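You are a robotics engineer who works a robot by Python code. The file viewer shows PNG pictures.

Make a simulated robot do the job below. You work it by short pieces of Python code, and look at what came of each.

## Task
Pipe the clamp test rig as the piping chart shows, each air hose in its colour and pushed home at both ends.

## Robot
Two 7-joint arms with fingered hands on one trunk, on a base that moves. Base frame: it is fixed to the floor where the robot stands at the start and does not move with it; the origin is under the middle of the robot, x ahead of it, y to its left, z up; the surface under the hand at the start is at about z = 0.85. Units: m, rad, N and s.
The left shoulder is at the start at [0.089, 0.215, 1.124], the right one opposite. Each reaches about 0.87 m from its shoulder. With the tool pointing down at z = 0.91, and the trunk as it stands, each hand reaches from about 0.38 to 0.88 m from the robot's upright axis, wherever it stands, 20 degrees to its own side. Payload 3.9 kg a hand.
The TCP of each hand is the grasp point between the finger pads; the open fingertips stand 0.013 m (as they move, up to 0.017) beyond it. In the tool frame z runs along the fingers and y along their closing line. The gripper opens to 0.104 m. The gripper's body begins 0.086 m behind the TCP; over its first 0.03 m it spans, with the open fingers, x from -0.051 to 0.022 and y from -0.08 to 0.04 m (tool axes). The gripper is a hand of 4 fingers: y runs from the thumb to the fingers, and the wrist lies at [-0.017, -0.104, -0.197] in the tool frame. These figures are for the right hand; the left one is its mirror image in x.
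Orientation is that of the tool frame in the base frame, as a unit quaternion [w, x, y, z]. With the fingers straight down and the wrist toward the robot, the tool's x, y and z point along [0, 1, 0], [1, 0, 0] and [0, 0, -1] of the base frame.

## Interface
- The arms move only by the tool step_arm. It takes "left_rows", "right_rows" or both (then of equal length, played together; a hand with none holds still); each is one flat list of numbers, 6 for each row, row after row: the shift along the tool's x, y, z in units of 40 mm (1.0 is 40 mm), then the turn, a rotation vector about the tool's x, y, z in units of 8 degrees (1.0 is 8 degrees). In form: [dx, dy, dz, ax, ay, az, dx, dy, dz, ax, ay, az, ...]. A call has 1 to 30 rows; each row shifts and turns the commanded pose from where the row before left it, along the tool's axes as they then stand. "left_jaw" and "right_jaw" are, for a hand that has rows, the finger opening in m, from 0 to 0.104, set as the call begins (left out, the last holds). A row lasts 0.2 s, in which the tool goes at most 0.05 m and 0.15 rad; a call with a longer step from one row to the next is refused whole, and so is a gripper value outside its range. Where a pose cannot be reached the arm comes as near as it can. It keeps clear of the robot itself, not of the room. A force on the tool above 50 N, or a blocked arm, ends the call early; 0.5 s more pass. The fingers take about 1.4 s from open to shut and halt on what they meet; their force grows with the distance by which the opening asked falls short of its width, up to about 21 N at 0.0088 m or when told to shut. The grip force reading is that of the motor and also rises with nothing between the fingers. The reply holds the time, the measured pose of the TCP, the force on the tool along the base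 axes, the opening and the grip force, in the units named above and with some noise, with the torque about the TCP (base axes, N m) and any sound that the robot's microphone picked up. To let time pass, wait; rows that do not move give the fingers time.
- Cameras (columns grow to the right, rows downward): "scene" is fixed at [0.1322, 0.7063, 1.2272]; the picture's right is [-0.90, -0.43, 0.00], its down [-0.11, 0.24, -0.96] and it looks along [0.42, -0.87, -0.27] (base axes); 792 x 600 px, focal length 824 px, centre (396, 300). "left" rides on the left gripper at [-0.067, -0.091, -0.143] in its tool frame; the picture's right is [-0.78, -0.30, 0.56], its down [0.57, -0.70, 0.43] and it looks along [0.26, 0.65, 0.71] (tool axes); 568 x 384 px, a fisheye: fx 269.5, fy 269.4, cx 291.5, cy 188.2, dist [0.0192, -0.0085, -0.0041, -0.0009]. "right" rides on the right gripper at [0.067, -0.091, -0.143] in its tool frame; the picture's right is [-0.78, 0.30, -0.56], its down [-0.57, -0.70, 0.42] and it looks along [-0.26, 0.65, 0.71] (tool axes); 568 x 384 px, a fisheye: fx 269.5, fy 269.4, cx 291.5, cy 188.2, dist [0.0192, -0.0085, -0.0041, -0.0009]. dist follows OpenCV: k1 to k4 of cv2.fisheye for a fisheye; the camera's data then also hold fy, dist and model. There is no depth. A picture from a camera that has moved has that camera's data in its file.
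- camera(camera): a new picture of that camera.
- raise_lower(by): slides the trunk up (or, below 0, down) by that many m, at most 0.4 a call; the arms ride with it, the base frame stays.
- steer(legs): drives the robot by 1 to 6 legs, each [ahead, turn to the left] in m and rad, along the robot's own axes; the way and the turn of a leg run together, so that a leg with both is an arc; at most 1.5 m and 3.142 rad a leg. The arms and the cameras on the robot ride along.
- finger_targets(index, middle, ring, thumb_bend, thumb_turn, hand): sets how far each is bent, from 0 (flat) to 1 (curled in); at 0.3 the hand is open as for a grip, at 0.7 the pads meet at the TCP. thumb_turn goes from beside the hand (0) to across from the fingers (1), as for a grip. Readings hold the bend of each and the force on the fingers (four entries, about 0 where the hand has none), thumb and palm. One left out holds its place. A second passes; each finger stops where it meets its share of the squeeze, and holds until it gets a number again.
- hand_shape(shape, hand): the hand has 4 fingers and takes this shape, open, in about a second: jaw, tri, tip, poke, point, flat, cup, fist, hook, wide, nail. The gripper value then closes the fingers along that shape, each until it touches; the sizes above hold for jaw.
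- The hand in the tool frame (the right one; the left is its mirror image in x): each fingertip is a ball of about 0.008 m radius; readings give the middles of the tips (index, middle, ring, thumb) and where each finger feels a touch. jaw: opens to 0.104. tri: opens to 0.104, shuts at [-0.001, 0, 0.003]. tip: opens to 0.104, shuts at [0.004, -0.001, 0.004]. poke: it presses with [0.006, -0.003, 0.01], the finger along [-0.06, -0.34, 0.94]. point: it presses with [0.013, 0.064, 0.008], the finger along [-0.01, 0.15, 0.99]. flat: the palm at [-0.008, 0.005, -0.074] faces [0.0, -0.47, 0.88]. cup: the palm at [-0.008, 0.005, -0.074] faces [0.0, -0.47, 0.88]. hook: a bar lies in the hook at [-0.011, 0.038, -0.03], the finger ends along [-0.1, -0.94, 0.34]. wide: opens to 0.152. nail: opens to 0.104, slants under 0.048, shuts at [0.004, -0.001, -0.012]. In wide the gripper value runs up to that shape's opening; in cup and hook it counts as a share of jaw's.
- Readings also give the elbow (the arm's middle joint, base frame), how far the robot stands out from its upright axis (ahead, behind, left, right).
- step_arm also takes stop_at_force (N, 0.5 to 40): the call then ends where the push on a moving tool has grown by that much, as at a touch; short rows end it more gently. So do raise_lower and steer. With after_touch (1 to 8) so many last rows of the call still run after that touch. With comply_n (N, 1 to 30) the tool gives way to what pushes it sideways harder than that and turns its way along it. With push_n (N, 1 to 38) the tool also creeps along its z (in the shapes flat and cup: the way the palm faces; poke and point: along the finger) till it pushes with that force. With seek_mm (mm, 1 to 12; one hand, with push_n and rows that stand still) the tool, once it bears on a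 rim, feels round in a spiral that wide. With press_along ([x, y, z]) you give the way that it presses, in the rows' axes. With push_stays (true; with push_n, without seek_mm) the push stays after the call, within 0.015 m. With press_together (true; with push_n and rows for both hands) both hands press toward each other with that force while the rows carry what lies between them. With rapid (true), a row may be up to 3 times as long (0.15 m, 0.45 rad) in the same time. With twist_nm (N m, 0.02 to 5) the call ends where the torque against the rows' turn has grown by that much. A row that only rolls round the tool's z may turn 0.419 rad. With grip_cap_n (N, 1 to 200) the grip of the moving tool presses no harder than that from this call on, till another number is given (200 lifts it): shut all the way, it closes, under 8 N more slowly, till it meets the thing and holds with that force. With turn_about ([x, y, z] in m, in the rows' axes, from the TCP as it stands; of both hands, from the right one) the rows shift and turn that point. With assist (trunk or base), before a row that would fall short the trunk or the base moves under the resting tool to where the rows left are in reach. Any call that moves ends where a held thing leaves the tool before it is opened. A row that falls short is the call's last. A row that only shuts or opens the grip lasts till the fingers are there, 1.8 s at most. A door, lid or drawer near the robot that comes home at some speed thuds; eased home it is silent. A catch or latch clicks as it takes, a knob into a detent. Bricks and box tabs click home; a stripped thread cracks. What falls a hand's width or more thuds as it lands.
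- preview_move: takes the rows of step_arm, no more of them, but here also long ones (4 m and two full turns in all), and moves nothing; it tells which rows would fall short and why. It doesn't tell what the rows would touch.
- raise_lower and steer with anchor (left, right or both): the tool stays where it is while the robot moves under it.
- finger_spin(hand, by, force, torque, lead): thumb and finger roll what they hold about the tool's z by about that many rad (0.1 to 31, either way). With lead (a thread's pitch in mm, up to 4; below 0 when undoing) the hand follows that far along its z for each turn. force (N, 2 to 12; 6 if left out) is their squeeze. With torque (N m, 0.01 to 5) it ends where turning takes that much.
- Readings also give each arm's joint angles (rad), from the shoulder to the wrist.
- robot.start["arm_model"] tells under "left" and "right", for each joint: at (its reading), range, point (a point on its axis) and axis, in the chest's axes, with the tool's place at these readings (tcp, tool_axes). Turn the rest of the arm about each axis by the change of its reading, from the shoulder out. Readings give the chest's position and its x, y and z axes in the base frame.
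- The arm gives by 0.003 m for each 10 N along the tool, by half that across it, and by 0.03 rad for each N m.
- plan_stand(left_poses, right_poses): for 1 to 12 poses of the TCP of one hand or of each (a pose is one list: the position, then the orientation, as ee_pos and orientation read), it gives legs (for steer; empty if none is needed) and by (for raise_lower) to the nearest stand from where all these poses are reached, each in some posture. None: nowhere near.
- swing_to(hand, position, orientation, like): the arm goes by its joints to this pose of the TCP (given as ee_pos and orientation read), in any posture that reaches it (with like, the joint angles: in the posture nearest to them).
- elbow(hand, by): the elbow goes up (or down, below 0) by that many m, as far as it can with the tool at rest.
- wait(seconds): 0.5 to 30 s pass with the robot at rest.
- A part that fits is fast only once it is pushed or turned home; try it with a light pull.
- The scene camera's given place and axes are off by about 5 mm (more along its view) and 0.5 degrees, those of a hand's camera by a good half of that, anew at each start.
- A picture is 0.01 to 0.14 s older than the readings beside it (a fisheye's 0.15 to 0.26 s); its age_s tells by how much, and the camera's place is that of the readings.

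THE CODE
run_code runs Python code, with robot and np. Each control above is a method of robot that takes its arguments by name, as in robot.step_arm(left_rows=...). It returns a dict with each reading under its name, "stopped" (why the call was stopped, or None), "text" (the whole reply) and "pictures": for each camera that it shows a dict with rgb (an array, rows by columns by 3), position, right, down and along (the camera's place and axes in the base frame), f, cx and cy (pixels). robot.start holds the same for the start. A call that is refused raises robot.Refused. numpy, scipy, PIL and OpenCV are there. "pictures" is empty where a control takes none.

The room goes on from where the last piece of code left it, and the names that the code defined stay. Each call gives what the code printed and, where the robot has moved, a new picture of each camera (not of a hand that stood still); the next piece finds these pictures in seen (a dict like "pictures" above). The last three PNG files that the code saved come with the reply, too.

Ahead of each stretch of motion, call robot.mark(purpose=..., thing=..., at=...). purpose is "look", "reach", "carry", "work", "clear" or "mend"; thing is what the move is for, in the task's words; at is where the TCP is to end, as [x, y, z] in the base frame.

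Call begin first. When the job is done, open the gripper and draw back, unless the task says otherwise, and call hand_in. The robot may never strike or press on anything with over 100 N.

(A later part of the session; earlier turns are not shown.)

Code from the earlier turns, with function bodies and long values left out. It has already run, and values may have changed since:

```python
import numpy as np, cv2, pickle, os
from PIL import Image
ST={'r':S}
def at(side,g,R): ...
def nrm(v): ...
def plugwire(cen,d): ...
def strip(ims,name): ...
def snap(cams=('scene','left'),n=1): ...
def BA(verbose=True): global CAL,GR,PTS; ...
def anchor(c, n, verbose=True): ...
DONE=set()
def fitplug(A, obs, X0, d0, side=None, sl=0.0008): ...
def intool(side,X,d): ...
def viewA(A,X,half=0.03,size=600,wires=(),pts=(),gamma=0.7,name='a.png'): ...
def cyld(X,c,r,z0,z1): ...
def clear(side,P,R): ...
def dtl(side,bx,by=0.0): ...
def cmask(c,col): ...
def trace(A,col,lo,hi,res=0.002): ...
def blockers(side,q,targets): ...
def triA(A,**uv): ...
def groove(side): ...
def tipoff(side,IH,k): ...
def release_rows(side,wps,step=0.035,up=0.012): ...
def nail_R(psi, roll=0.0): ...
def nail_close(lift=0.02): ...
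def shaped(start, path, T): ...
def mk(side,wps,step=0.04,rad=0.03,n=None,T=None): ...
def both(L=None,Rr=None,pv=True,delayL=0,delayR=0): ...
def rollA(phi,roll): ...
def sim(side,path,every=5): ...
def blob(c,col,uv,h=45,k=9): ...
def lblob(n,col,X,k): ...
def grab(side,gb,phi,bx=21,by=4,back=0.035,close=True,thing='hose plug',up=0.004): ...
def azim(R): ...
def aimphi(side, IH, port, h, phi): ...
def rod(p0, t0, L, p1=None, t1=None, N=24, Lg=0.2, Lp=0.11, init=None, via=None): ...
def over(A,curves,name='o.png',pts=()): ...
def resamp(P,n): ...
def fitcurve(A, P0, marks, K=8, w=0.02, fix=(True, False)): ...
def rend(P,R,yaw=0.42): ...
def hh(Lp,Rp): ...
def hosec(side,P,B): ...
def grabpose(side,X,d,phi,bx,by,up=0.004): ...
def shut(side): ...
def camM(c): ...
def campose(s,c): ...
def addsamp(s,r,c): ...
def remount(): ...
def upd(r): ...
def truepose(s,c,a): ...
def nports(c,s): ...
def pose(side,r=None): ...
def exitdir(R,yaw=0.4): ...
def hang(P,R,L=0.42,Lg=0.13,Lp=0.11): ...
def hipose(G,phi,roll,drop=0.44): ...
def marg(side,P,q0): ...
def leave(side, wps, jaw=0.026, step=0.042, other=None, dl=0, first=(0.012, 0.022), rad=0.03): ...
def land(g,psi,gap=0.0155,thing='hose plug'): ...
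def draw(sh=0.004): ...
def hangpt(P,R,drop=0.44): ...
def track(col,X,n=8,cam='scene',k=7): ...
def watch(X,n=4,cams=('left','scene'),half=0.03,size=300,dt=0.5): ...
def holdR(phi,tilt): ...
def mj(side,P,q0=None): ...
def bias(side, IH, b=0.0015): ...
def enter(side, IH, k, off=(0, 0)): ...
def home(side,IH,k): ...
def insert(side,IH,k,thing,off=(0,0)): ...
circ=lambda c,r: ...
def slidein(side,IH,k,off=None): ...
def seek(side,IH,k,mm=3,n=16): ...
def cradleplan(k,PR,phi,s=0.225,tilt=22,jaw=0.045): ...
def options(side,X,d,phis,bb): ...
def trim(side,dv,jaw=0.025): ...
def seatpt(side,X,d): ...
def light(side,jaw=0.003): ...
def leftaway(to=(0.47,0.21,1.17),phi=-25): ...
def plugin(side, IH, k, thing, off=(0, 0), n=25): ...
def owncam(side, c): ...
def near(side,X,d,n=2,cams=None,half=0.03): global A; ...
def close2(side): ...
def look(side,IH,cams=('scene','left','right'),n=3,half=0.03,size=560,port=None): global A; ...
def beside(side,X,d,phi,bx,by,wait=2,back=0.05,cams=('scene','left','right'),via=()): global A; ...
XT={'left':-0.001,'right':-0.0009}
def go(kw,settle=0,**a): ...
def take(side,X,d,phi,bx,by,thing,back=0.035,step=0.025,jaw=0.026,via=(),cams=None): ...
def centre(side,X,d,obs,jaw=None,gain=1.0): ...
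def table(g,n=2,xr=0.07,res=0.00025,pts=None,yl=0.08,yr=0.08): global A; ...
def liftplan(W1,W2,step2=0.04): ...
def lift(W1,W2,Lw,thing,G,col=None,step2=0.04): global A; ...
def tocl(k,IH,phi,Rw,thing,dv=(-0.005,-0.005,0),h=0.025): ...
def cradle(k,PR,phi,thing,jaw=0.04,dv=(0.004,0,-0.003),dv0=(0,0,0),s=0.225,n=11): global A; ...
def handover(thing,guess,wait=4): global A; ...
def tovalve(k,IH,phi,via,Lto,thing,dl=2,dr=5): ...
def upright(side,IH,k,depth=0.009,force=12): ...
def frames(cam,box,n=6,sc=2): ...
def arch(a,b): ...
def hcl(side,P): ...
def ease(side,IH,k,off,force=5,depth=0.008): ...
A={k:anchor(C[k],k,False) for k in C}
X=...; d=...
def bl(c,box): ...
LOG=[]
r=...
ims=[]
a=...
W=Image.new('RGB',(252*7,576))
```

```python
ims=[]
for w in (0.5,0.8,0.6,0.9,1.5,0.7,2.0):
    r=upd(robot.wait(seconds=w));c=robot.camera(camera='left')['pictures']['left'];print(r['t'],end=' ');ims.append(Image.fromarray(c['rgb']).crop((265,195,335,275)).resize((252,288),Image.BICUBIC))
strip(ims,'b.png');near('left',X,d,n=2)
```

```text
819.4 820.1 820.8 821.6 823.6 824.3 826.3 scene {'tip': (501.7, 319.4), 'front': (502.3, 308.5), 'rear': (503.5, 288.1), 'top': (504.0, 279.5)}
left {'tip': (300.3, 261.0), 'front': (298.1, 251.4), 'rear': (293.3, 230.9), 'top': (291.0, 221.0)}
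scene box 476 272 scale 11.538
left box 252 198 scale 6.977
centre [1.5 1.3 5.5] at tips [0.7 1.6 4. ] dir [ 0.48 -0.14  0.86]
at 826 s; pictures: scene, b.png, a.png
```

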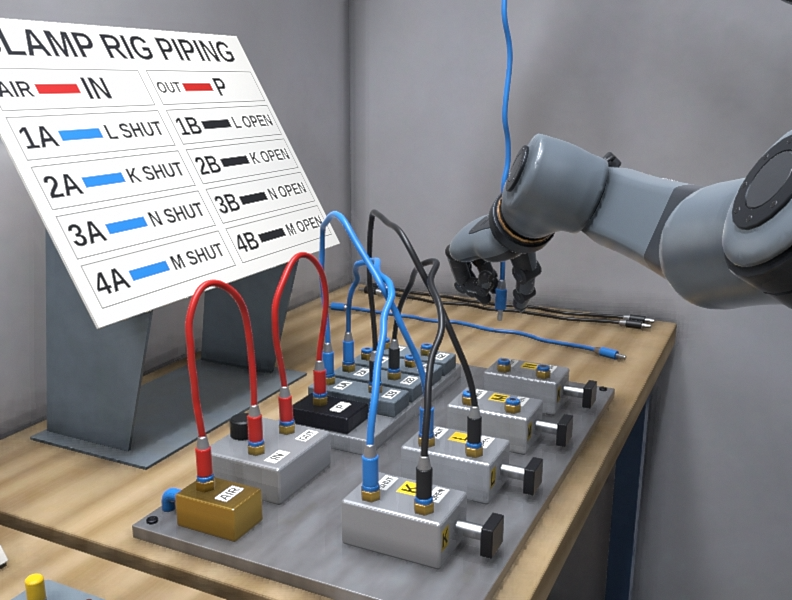

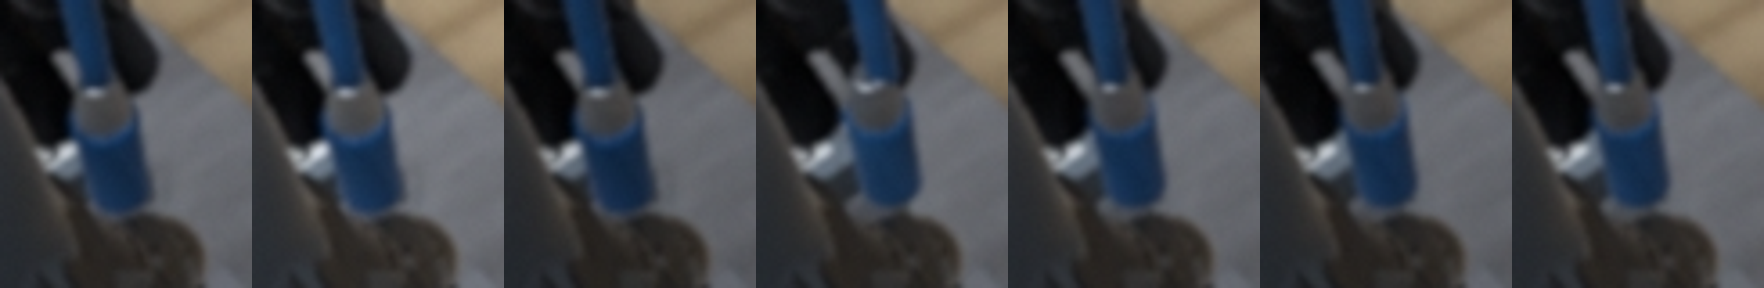

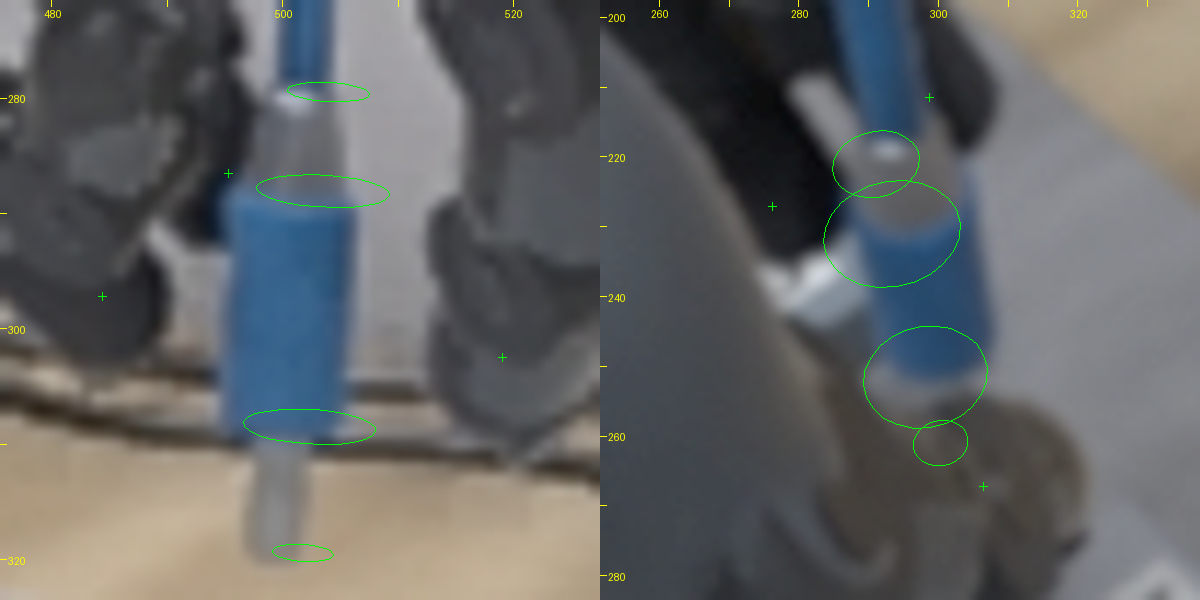

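```python
X,d=fitplug(A,[('scene','tip',(499.5,319.5),.5),('scene','front',(499.8,308.5),.5),('scene','rear',(501,288),.5),('scene','top',(501.7,279.3),.6),('left','rear',(296,225.5),.6),('left','front',(299.7,245.5),.7),('left','top',(293.7,216.3),.7)],X,d)
c,a=seatpt('left',X,d)
if abs(a[0]-XT['left'])<0.0016:
    print(close2('left'));near('left',X,d,n=3)
```

```text
res [-0.6 -0.4  0.3 -0.1  0.5  0.4  0.2  0.7 -0.5 -0.   0.4  0.4 -0.1 -0.7  0.  -0. ]
centre [ 0.4149 -0.1664  0.9808] dir [ 0.024  0.006 -1.   ] tip [ 0.4155 -0.1662  0.9558]
centre [0.1 6.5 9. ] at tips [-2.7  7.2  4. ] dir [ 0.49 -0.12  0.87]
light t 827.6 0.0103 [2.5, 0.6, 0.1, 0.1, 3.2, 0.0] [[-0.0078, 0.01, 0.0039], [0.011, 0.0077, 0.0029], [0.0294, -0.0075, -0.0564], [0.0001, -0.0144, 0.0018]]
False
scene {'tip': (499.2, 319.3), 'front': (499.9, 308.4), 'rear': (501.3, 288.2), 'top': (501.8, 279.7)}
left {'tip': (302.0, 255.2), 'front': (300.0, 245.8), 'rear': (295.7, 225.5), 'top': (293.6, 215.8)}
scene box 474 272 scale 11.538
left box 255 194 scale 7.143
centre [0.1 6.5 9. ] at tips [-2.7  7.2  4. ] dir [ 0.49 -0.12  0.87]
at 828 s; pictures: scene, left, a.png
```

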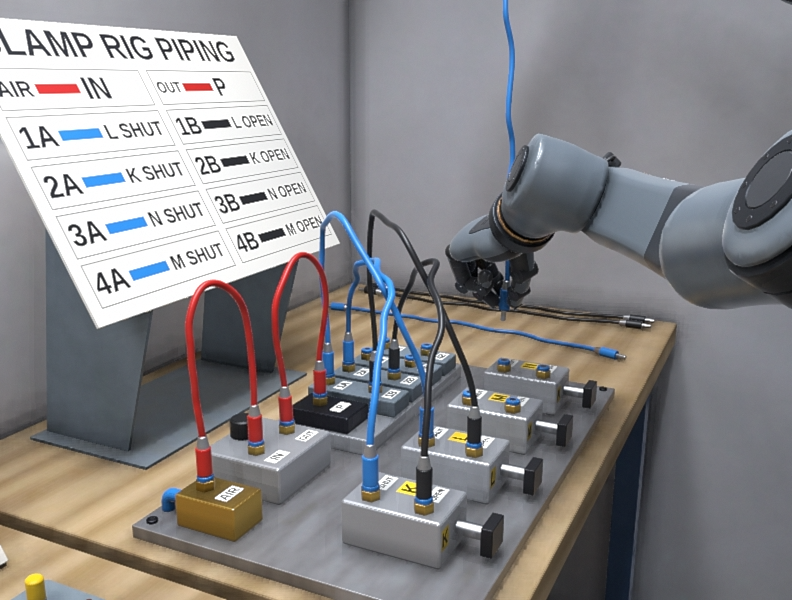

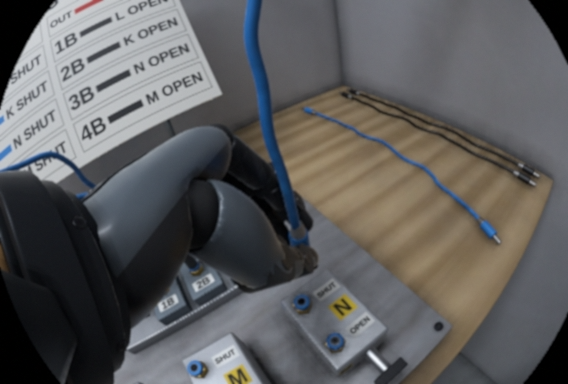

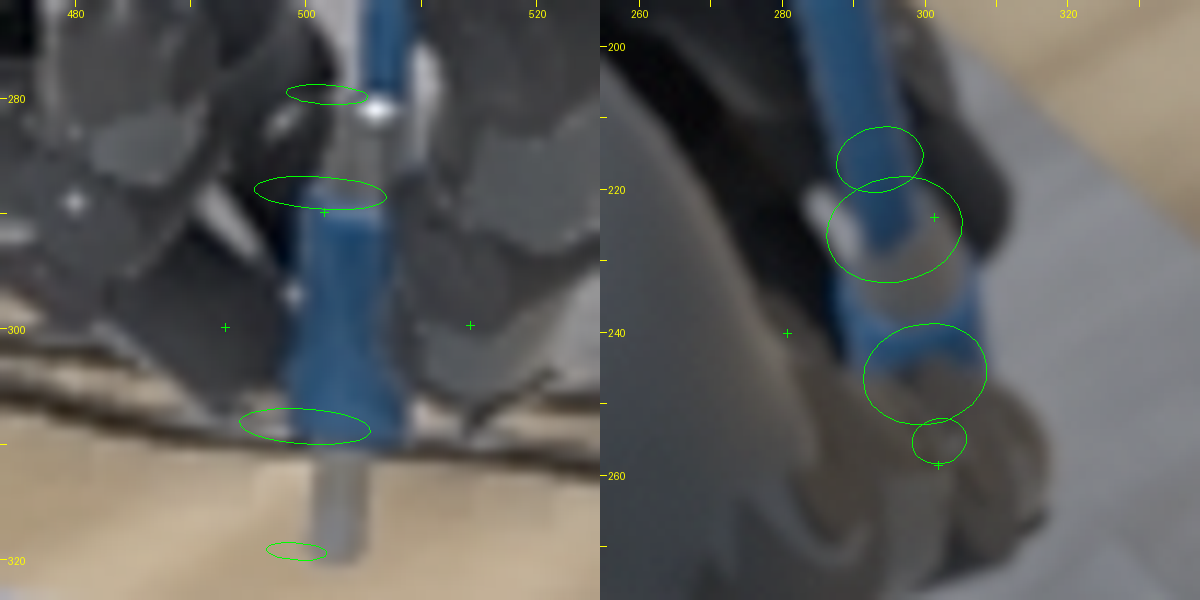

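```python
X,d=fitplug(A,[('scene','tip',(503,319.7),.5),('scene','front',(503.6,309.7),.5),('scene','rear',(505.3,289.8),.5),('scene','top',(506.2,280.8),.6),('left','rear',(297.3,234.5),.6),('left','top',(294.5,225),.7)],X,d)
c,a=seatpt('left',X,d);c,dd=intool('left',X,d)
for t in np.array(ST['r']['left_fingertips'])[[0,1,3]]:
    s=(t-c)@dd;e=t-c-s*dd;print('along',round(s*1000,1),'dist',round(np.linalg.norm(e)*1000,1),np.round(e*1000,1))
```

```text
res [-0.2  0.7  0.5 -0.4  0.7 -0.2  0.3  0.9 -0.6 -1.1 -0.1  0.3  0.1  0.1]
centre [ 0.4091 -0.1637  0.9806] dir [ 0.068 -0.062 -0.996] tip [ 0.4108 -0.1653  0.9557]
centre [0.3 0.1 8. ] at tips [-1.6  0.4  4. ] dir [ 0.44 -0.06  0.89]
along -7.9 dist 10.9 [-4.7  9.4  2.9]
along -0.3 dist 14.0 [10.8  7.5 -4.8]
along -4.8 dist 15.1 [  1.9 -14.8  -1.9]
at 828 s; pictures: none, as the robot has not moved
```

```python
print(shut('left'));near('left',X,d,n=3)
```

```text
t 828.3 grip [7.5, 4.6, 0.0, 0.1, 12.0, 0.1] [[-0.0078, 0.01, 0.0039], [0.0114, 0.0071, 0.0031], [0.0299, -0.0074, -0.061], [0.0002, -0.0123, 0.0022]]
True
scene {'tip': (502.9, 320.1), 'front': (503.8, 309.5), 'rear': (505.6, 289.7), 'top': (506.4, 281.4)}
left {'tip': (304.7, 259.7), 'front': (302.3, 251.5), 'rear': (297.1, 233.8), 'top': (294.6, 225.2)}
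scene box 478 273 scale 11.538
left box 257 201 scale 7.143
centre [0.2 0.1 8. ] at tips [-1.7  0.4  4. ] dir [ 0.44 -0.06  0.89]
at 829 s; pictures: scene, left, a.png
```

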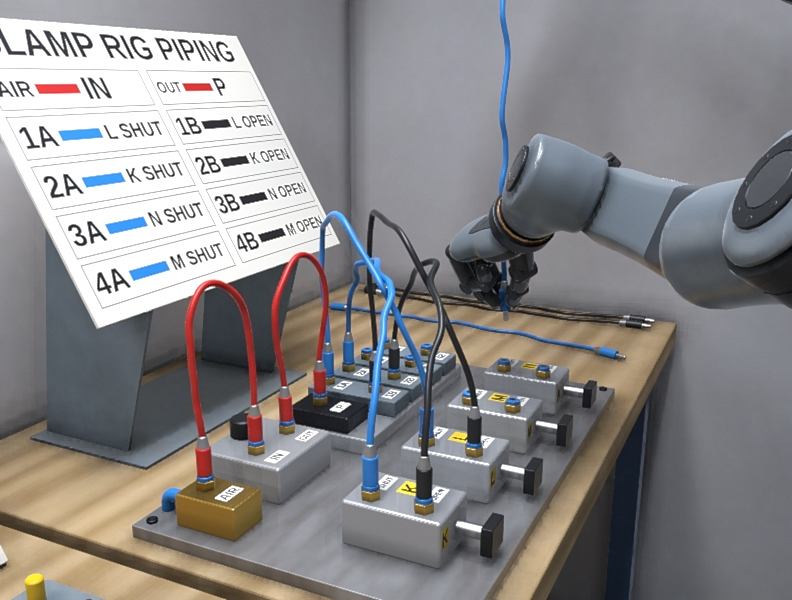

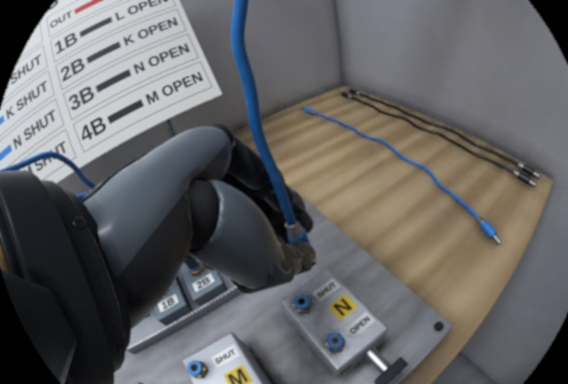

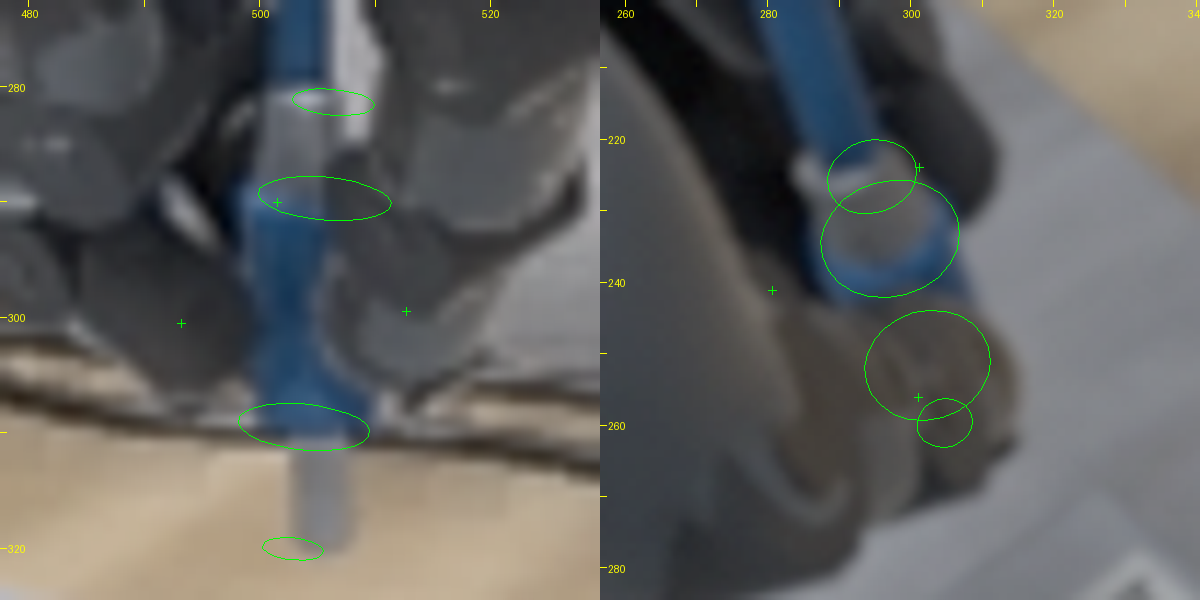

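```python
X,d=fitplug(A,[('scene','tip',(505.5,319.5),.5),('scene','front',(505,309),.5),('scene','rear',(504,289.5),.6),('scene','top',(503.7,280.8),.6),('left','rear',(294.7,233),.7),('left','top',(291,224),.7)],X,d,side='left',sl=0.002)
IHL=intool('left',X,d);SKIP={'NS'}
for phi in (-30,-20):
    Pi=aimphi('left',IHL,PTS['NS'],-0.014,phi);print(phi,{k:v for k,v in clear('left',*Pi).items() if v[0]<0.02},mj('left',Pi),hcl('left',Pi))
for ph in (-18,-28):
    P1=at('right',(0.40,-0.394,1.115),holdR(ph,12));P2=at('right',(0.395,-0.38,1.025),holdR(ph,30));print(ph,mj('right',P1),mj('right',P2),clear('right',*P1)['wall'],clear('right',*P2)['wall'])
    for pl in (-20,-8):
        cv,W=cradleplan('NS',P2,pl);print('   ',pl,np.round(W[-1][0],3),[mj('left',w) for w in W])
for y in (-0.32,):
    Pq=grabpose('right',np.array([0.39,y,0.96]),nrm([0,-0.28,-0.95]),0,17,9)[:2];print(mj('right',Pq))
```

```text
res [-0.2  0.4  0.   0.2  0.5 -0.3  0.5  0.3  0.  -0.1 -0.7 -0.3  0.3  1.5 -0.2 -0.2  0.2]
in tool: centre [0.3 0.  7.3] dir [ 0.365 -0.146  0.919]
centre [ 0.4091 -0.1634  0.9812] dir [-0.04  -0.112 -0.993] tip [ 0.4081 -0.1662  0.9563]
-30 {'blocks': (0.017, 4)} (0.69, 2) {'L-': 0.056, 'L+': 0.058, 'K+': 0.098, 'K-': 0.04}
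-20 {'blocks': (0.017, 4)} (0.6, 2) {'L-': 0.081, 'L+': 0.085, 'K+': 0.105, 'K-': 0.05}
-18 (0.41, 4) (0.6, 4) (0.156, 11) (0.121, 20)
    -20 [ 0.358 -0.203  1.108] [(0.76, 4), (0.65, 4), (0.55, 2)]
    -8 [ 0.36  -0.203  1.108] [(0.72, 2), (0.61, 2), (0.43, 2)]
-28 (0.39, 4) (0.56, 4) (0.157, 11) (0.146, 20)
    -20 [ 0.394 -0.203  1.113] [(0.78, 2), (0.72, 4), (0.55, 2)]
    -8 [ 0.395 -0.203  1.113] [(0.72, 2), (0.61, 2), (0.44, 2)]
(0.56, 4)
at 829 s; pictures: none, as the robot has not moved
```

```python
X,d=tocl('NS',IHL,-22,[at('right',(0.45,-0.335,1.29),rollA(18,8)),at('right',(0.40,-0.394,1.12),holdR(-26,12))],'third blue hose to N SHUT',dv=(-0.002,-0.005,0))
```

```text
rows 15 hand-hand (0.241, 14, 22, 22)
  left {} q [ 0.48  0.24 -1.09  1.44  0.11 -0.65  1.06] elbow [0.1  0.26 1.15]
  right {} q [-0.17  1.05 -0.04  2.12  0.61 -1.12  1.04] elbow [-0.06 -0.47  1.26]
  n 15 margin 0.36 row 10 joint 4 end q [-0.17  1.05 -0.04  2.12  0.61 -1.12  1.04] elbow [-0.06 -0.47  1.26]
left t 832.3  [ 0.4021 -0.1483  0.9484] F [-0.5, 0.2, -0.1] ff [10.9, 3.9, 0.0, 0.1, 10.6] 
right t 832.3  [ 0.3991 -0.3968  1.106 ] F [-0.3, -0.5, 0.0] ff [6.9, 0.0, 0.0, 0.0, 6.6] 
scene {'tip': (504.5, 356.2), 'front': (504.9, 345.4), 'rear': (505.7, 325.2), 'top': (506.0, 316.7)} port [503.4 359.3]
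left {'tip': (309.1, 259.8), 'front': (305.0, 250.9), 'rear': (296.4, 231.9), 'top': (292.2, 222.7)} port [307.4 263.5]
right {'tip': (50.3, 268.7), 'front': (46.4, 265.6), 'rear': (38.7, 259.4), 'top': (35.3, 256.5)} port [ 49.8 268.8]
scene box 479 316 scale 10.769
left box 262 207 scale 6.829
right box 24 243 scale 13.333
tip off [-0.3 -2.4  3.1] [[-0.008, 0.01, 0.0036], [0.0111, 0.0009, 0.0006], [0.03, -0.0037, -0.0643], [-0.0004, -0.0109, 0.0015]]
at 832 s; pictures: scene, right, left, a.png
```

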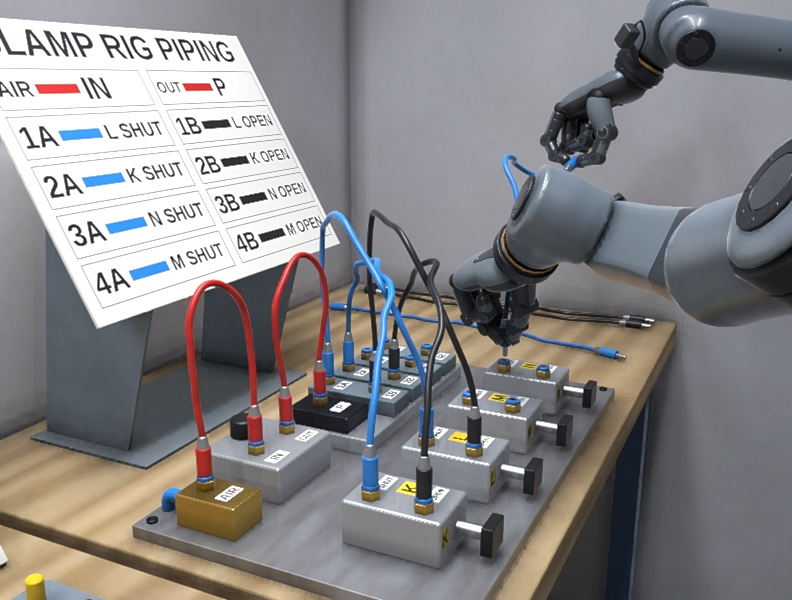

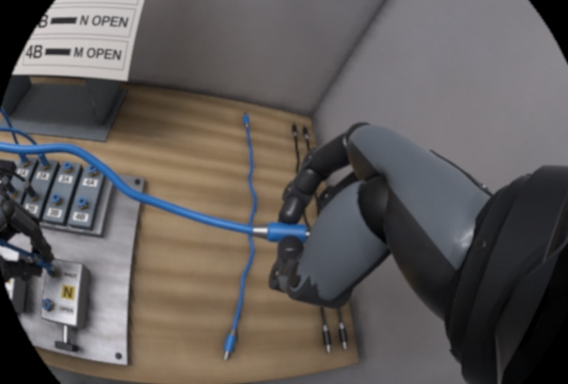

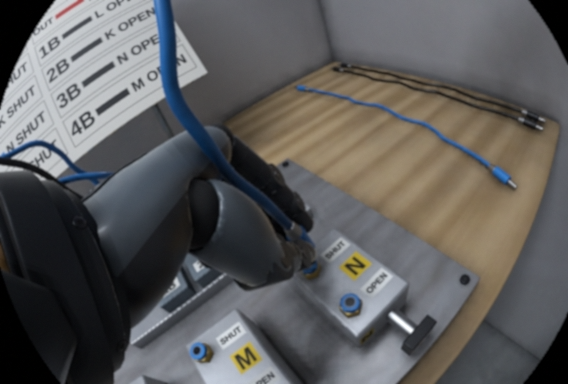

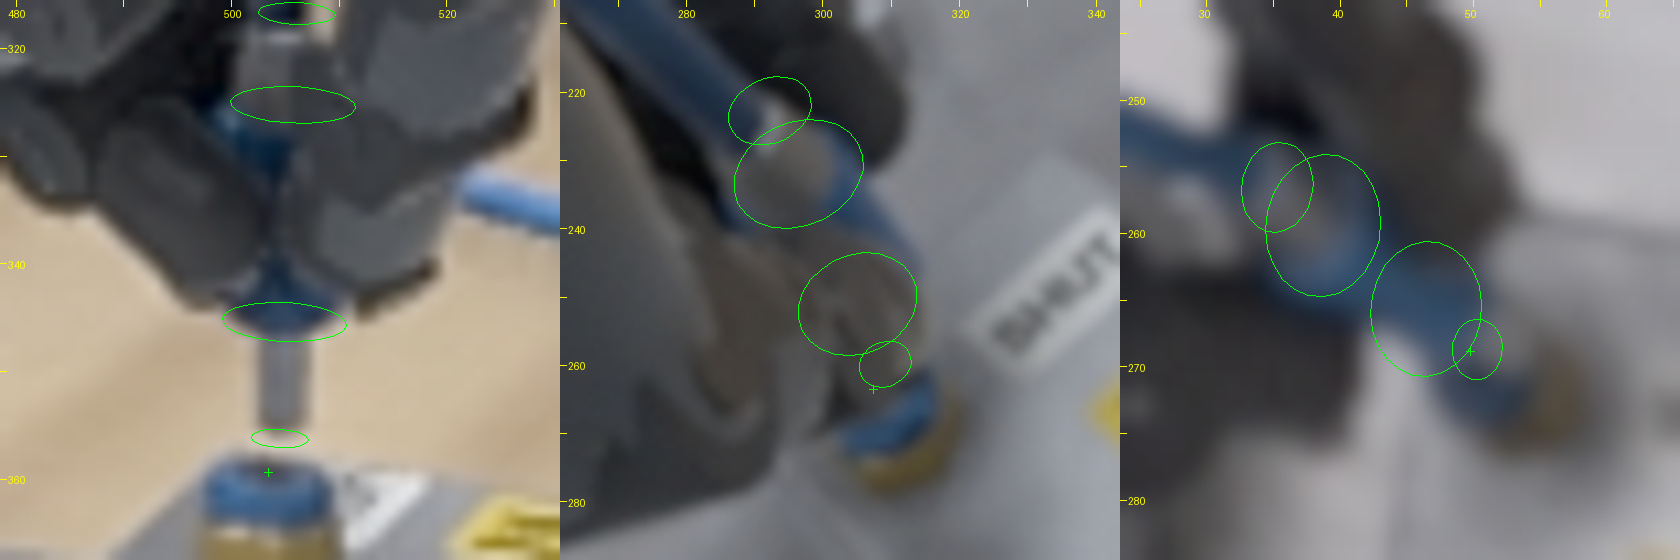

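```python
C=snap(('scene','left','right'),8);A={k:anchor(C[k],k,False) for k in C}
viewA(A,PTS['NS']+[0,0,0.022],0.032,620,gamma=0.55)
```

```text
scene box 477 313 scale 11.481
left box 256 204 scale 7.045
right box 21 241 scale 14.091
at 832 s; pictures: a.png
```

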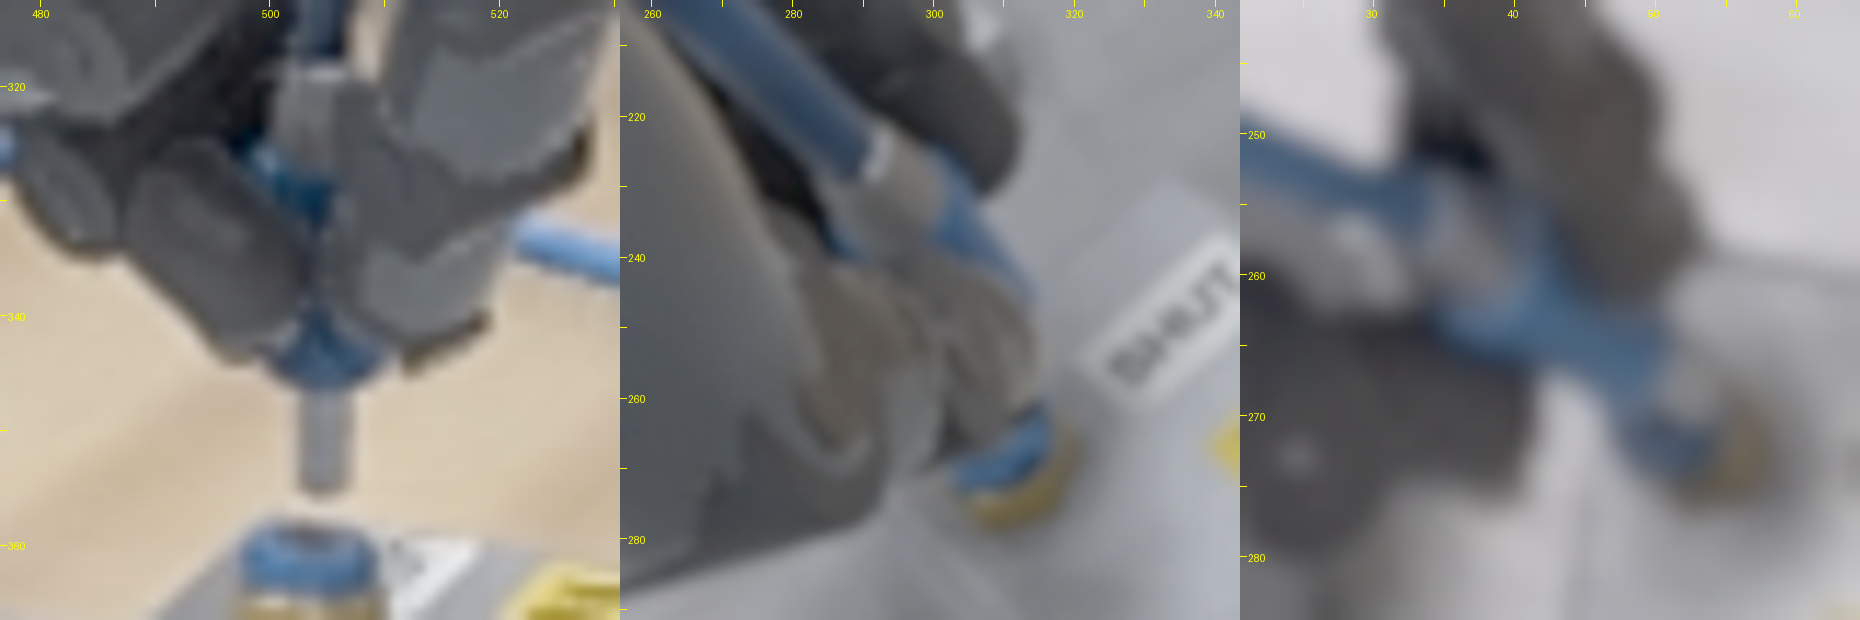

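```python
X,d=fitplug(A,[('scene','tip',(504.8,354.7),.5),('scene','front',(504.8,344.2),.5),('scene','top',(504.2,317.5),.6),('left','rear',(295.3,233),.7),('left','top',(289.8,224.3),.7),('right','top',(34.3,256),.7),('right','rear',(38.2,259.5),.7),('right','front',(47.3,265.5),.7),('right','tip',(52.3,268.3),.6)],X,d)
IHL=intool('left',X,d);print(IHL,(X+d*0.025-PTS['NS'])*1000)
viewA(A,PTS['NS']+[0,0,0.022],0.032,620,plugwire(X,d)+[circ(PTS['NS'],0.006)],gamma=0.55)
```

```text
res [-0.   0.5  0.2  0.9  1.7 -0.5 -0.5 -1.  -0.5  0.2 -0.4 -0.  -0.  -0.8  0.5 -0.2  0.3  0.3  0.1  0.2]
centre [ 0.4032 -0.1517  0.9426] dir [ 0.01  -0.122 -0.992] tip [ 0.4034 -0.1548  0.9178]
(array([-0.    ,  0.0007,  0.0074]), array([ 0.2682, -0.0911,  0.959 ])) [ 0.4564 -5.8372  3.3848]
Traceback (most recent call last):
  File "code257", line 3, in <module>
    viewA(A,PTS['NS']+[0,0,0.022],0.032,620,plugwire(X,d)+[circ(PTS['NS'],0.006)],gamma=0.55)
                                                           ~~~~^^^^^^^^^^^^^^^^^
  File "code128", line 2, in <lambda>
    t=np.linspace(0,2*np.pi,30);circ=lambda c,r:np.c_[c[0]+r*np.cos(t),c[1]+r*np.sin(t),np.full(30,c[2])]
                                                ~~~~~^^^^^^^^^^^^^^^^^^^^^^^^^^^^^^^^^^^^^^^^^^^^^^^^^^^^
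ValueError: all the input array dimensions except for the concatenation axis must match exactly, but along dimension 0, the array at index 0 has size 3 and the array at index 2 has size 30
at 832 s; pictures: none, as the robot has not moved
```

```python
def circ(c,r):
    t=np.linspace(0,2*np.pi,30);return np.c_[c[0]+r*np.cos(t),c[1]+r*np.sin(t),np.full(30,c[2])]
Pg=aimphi('left',IHL,PTS['NS'],0.004,-22)
robot.mark(purpose='work',thing='third blue hose into N SHUT',at=[float(v) for v in Pg[0]-[0,0,0.018]])
r=go(both(mk('left',[Pg],n=4),None),settle=4);print(r['left_fingertips'])
X,d=look('left',IHL,port='NS',n=5,size=620)
```

```text
rows 4 hand-hand (0.223, 3, 22, 22)
  left {} q [ 0.52  0.2  -1.11  1.43  0.1  -0.79  1.05] elbow [0.11 0.24 1.16]
left t 834.2  [ 0.4044 -0.1465  0.9489] F [-0.6, -0.4, 0.0] ff [12.9, 3.5, 0.1, 0.0, 11.2] 
[[-0.008, 0.01, 0.0036], [0.01, 0.002, 0.0013], [0.03, -0.0037, -0.0643], [-0.0004, -0.0109, 0.0015]]
scene {'tip': (502.7, 356.7), 'front': (503.2, 345.8), 'rear': (504.1, 325.6), 'top': (504.5, 317.1)} port [503.4 359.3]
left {'tip': (311.5, 256.6), 'front': (306.2, 249.1), 'rear': (294.7, 233.0), 'top': (289.3, 225.2)} port [313.5 258.8]
right {'tip': (48.9, 267.5), 'front': (45.0, 264.5), 'rear': (37.3, 258.2), 'top': (33.9, 255.3)} port [ 49.7 268.9]
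scene box 477 316 scale 11.923
left box 263 205 scale 7.561
right box 22 242 scale 14.762
tip off [0.9 0.1 3.1] [[-0.008, 0.01, 0.0036], [0.01, 0.002, 0.0013], [0.03, -0.0037, -0.0643], [-0.0004, -0.0109, 0.0015]]
at 834 s; pictures: scene, left, a.png
```

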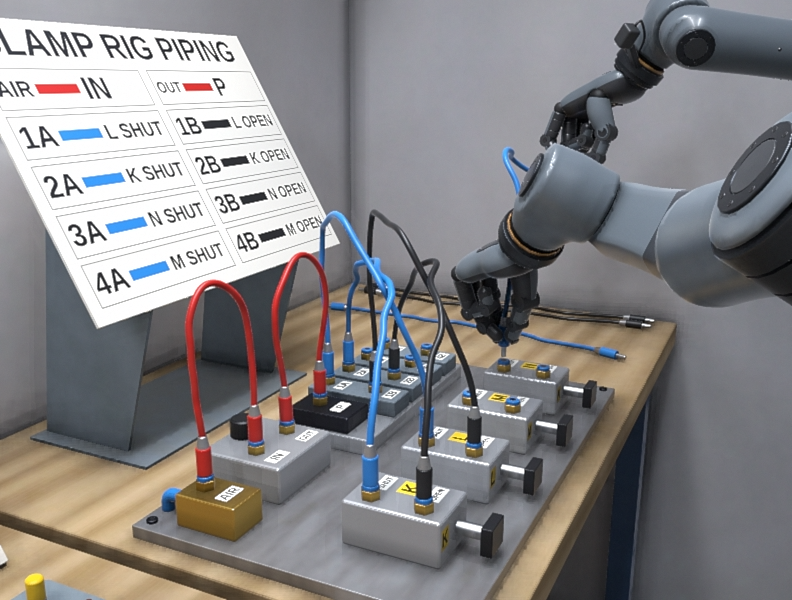

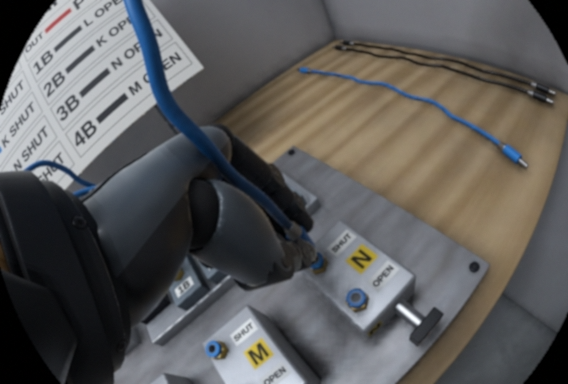

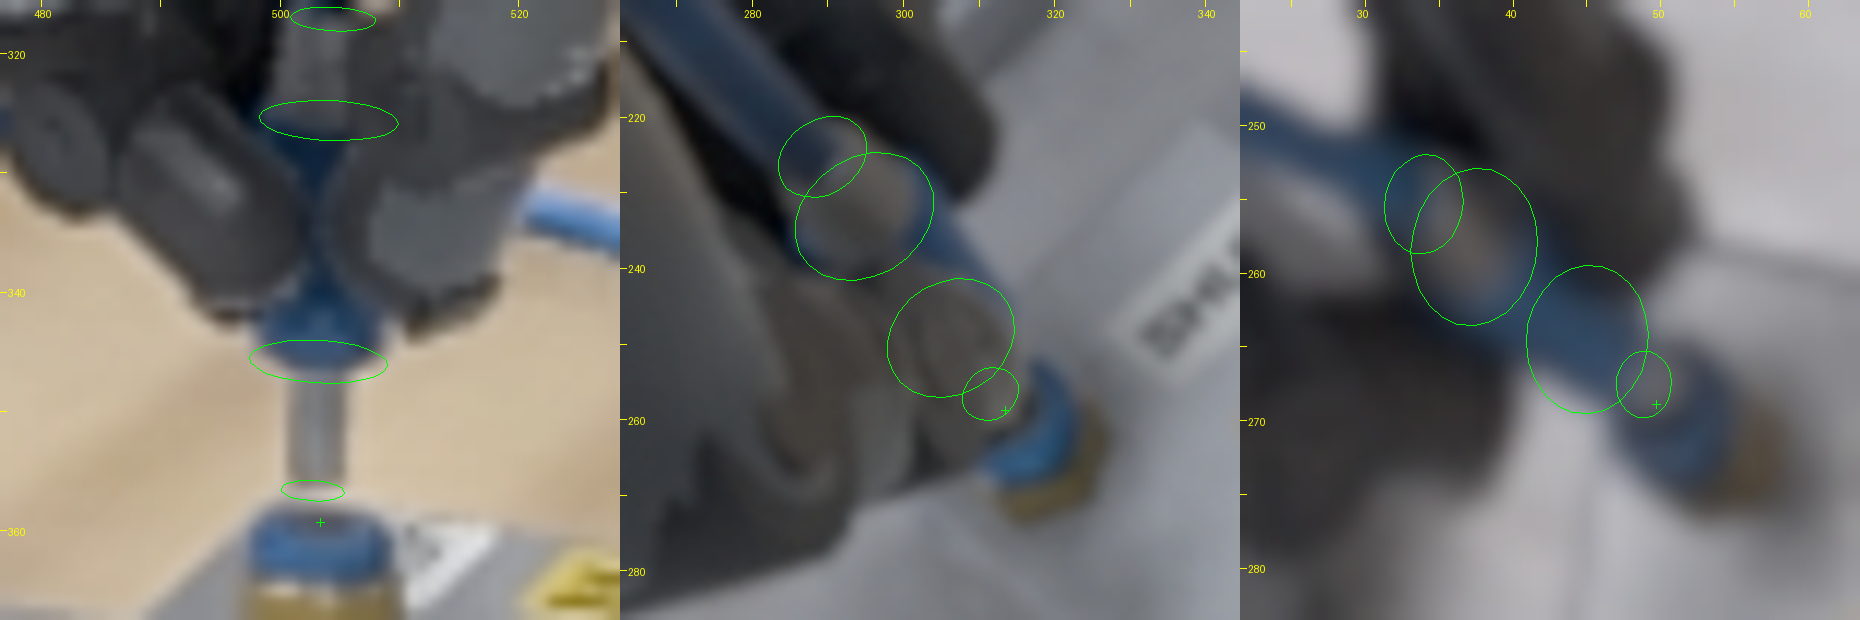

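```python
e=ease('left',IHL,'NS',(0.0007,-0.0004),force=6)
if e[2]<-0.0035:
    e=upright('left',IHL,'NS',depth=0.0135+e[2]+0.011,force=26)
X,d=look('left',IHL,port='NS',n=3,size=620)
```

```text
ease 836.2 stopped in row 6 (left hand): the force on the too [ 0.2  1.4 -2. ] [0.1, 1.0, 0.4] [16.9, 5.8, 0.0, 0.0, 17.6, 0.0] None
scene {'tip': (502.8, 361.3), 'front': (503.3, 350.5), 'rear': (504.2, 330.3), 'top': (504.6, 321.8)} port [503.4 359.3]
left {'tip': (311.3, 256.6), 'front': (306.0, 249.1), 'rear': (294.5, 232.9), 'top': (289.0, 225.0)} port [312.  254.4]
right {'tip': (49.5, 269.1), 'front': (45.7, 266.2), 'rear': (38.2, 260.1), 'top': (34.8, 257.3)} port [ 49.7 269. ]
scene box 477 321 scale 11.923
left box 263 205 scale 7.561
right box 24 245 scale 15.5
tip off [ 0.2  1.4 -2. ] [[-0.008, 0.01, 0.0036], [0.0119, 0.0019, 0.0024], [0.03, -0.0037, -0.0643], [-0.0006, -0.0098, 0.0022]]
at 836 s; pictures: scene, left, a.png
```

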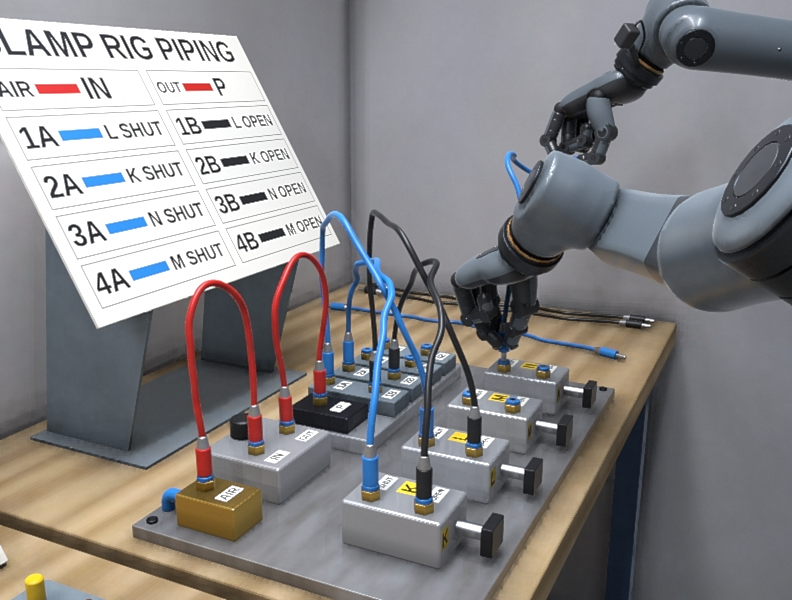

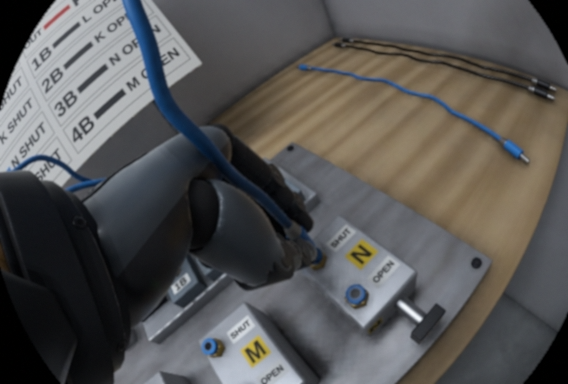

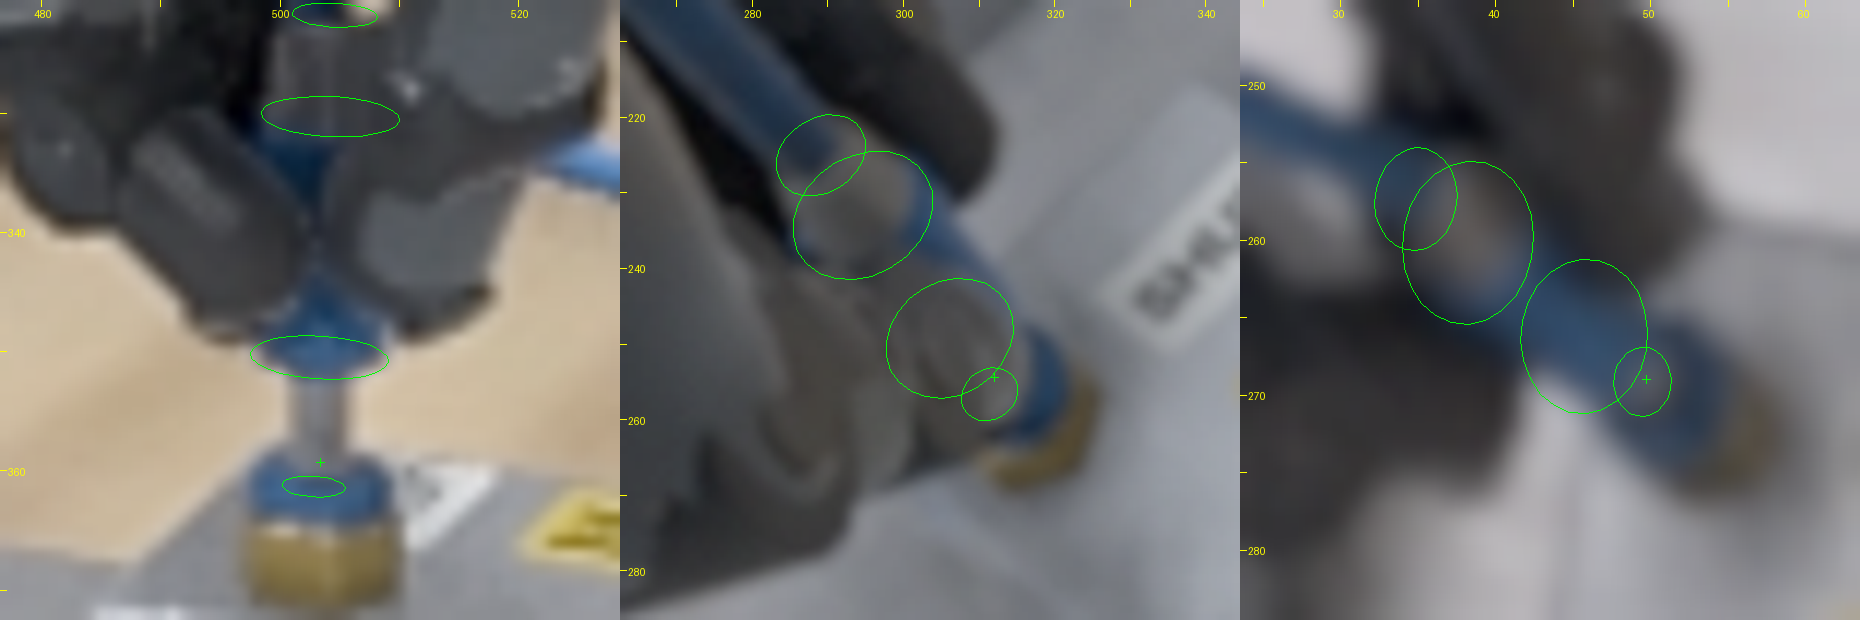

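```python
e=upright('left',IHL,'NS',depth=0.0215,force=26)
X,d=look('left',IHL,port='NS',n=3,size=620)
```

```text
None [  0.6  -1.  -15.4] [-1.3, 5.2, 14.2] [19.5, 11.5, 0.1, 0.1, 21.1, 0.0] snap
scene {'tip': (502.7, 371.7), 'front': (503.2, 361.0), 'rear': (504.2, 341.0), 'top': (504.6, 332.6)} port [503.4 359.3]
left {'tip': (312.3, 255.8), 'front': (307.1, 248.3), 'rear': (295.7, 232.0), 'top': (290.3, 224.1)} port [305.5 248.1]
right {'tip': (55.8, 271.2), 'front': (52.2, 268.5), 'rear': (45.1, 262.9), 'top': (41.9, 260.3)} port [ 50.9 268.2]
scene box 477 331 scale 11.923
left box 264 204 scale 7.561
right box 31 247 scale 15.5
tip off [  0.6  -1.  -15.4] [[-0.008, 0.01, 0.0036], [0.011, 0.0016, 0.0012], [0.0295, -0.0036, -0.0655], [-0.0006, -0.0098, 0.0022]]
at 838 s; pictures: scene, left, a.png
```

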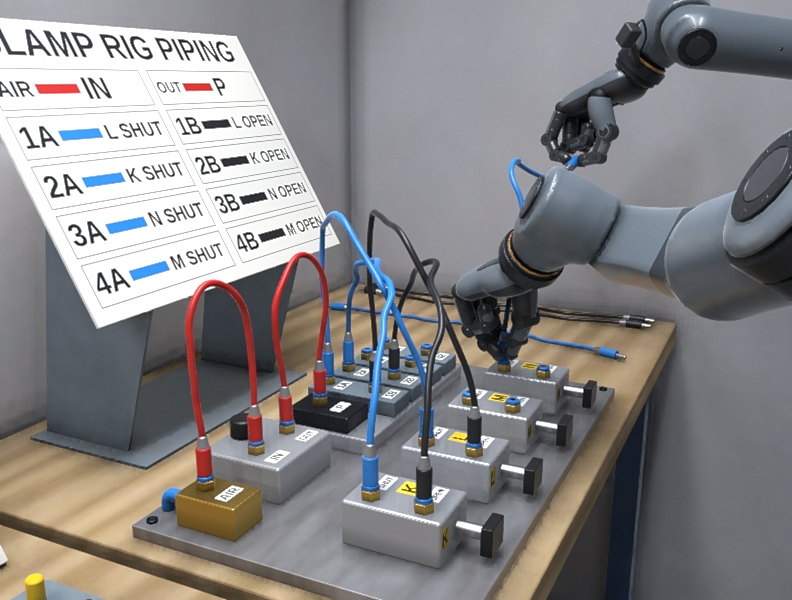

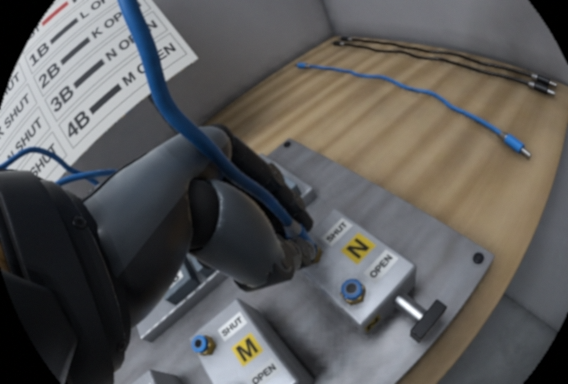

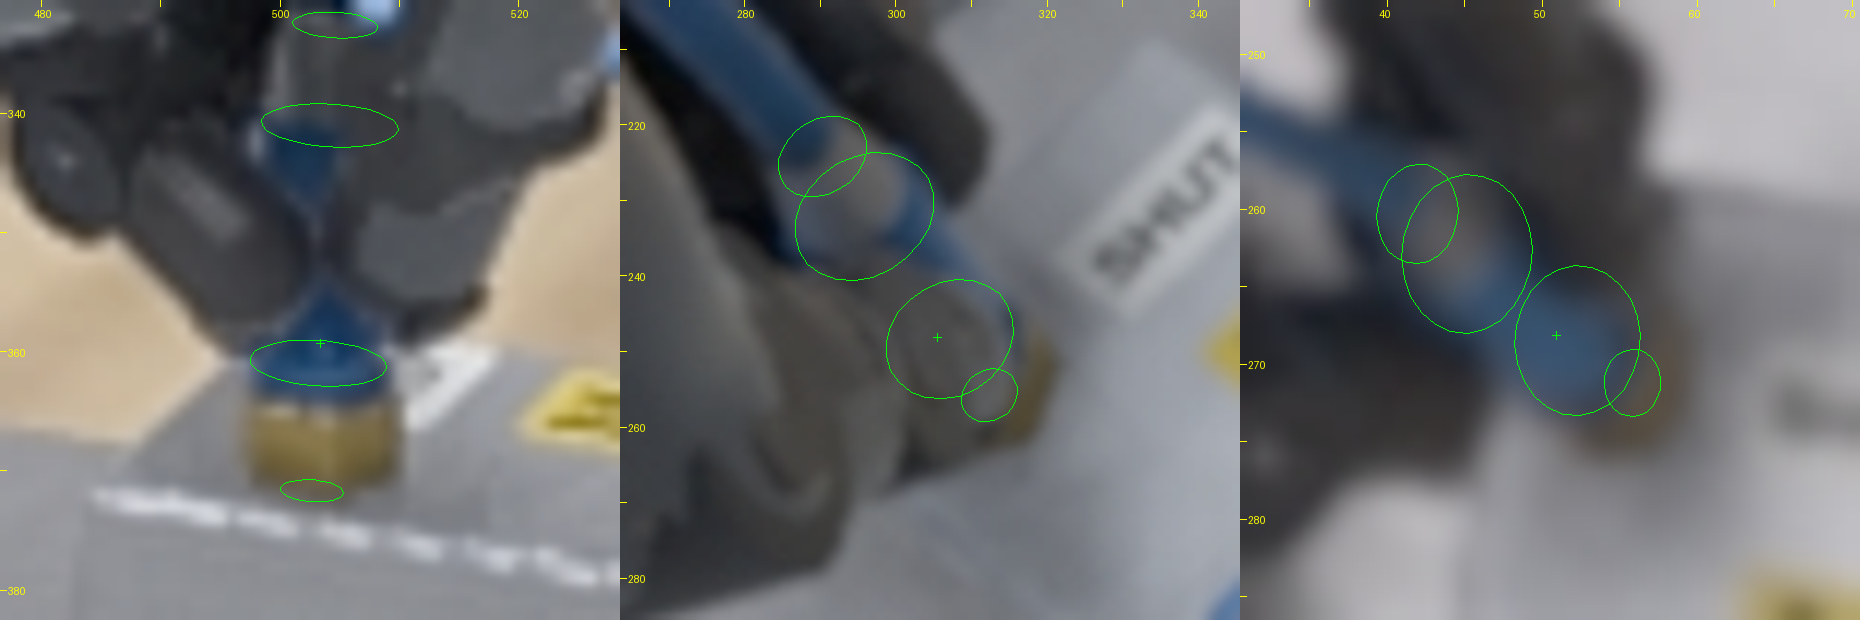

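```python
DONE.add('NS')
cv0=rod(PTS['NS']+[0,0,0.033],[0,0,1],0.42,*rend(*pose('right')),Lg=0.13)
over({k:A[k] for k in ('scene','right')},[cv0]);over({k:A[k] for k in ('left',)},[cv0],'b.png');print(np.round(cv0[::2],3).tolist())
```

```text
[[0.403, -0.149, 0.947], [0.403, -0.145, 0.982], [0.403, -0.136, 1.016], [0.403, -0.129, 1.05], [0.403, -0.129, 1.085], [0.403, -0.141, 1.118], [0.402, -0.166, 1.143], [0.402, -0.198, 1.156], [0.401, -0.232, 1.159], [0.4, -0.267, 1.153], [0.4, -0.3, 1.143], [0.399, -0.334, 1.133], [0.398, -0.368, 1.124]]
at 838 s; pictures: o.png, b.png
```

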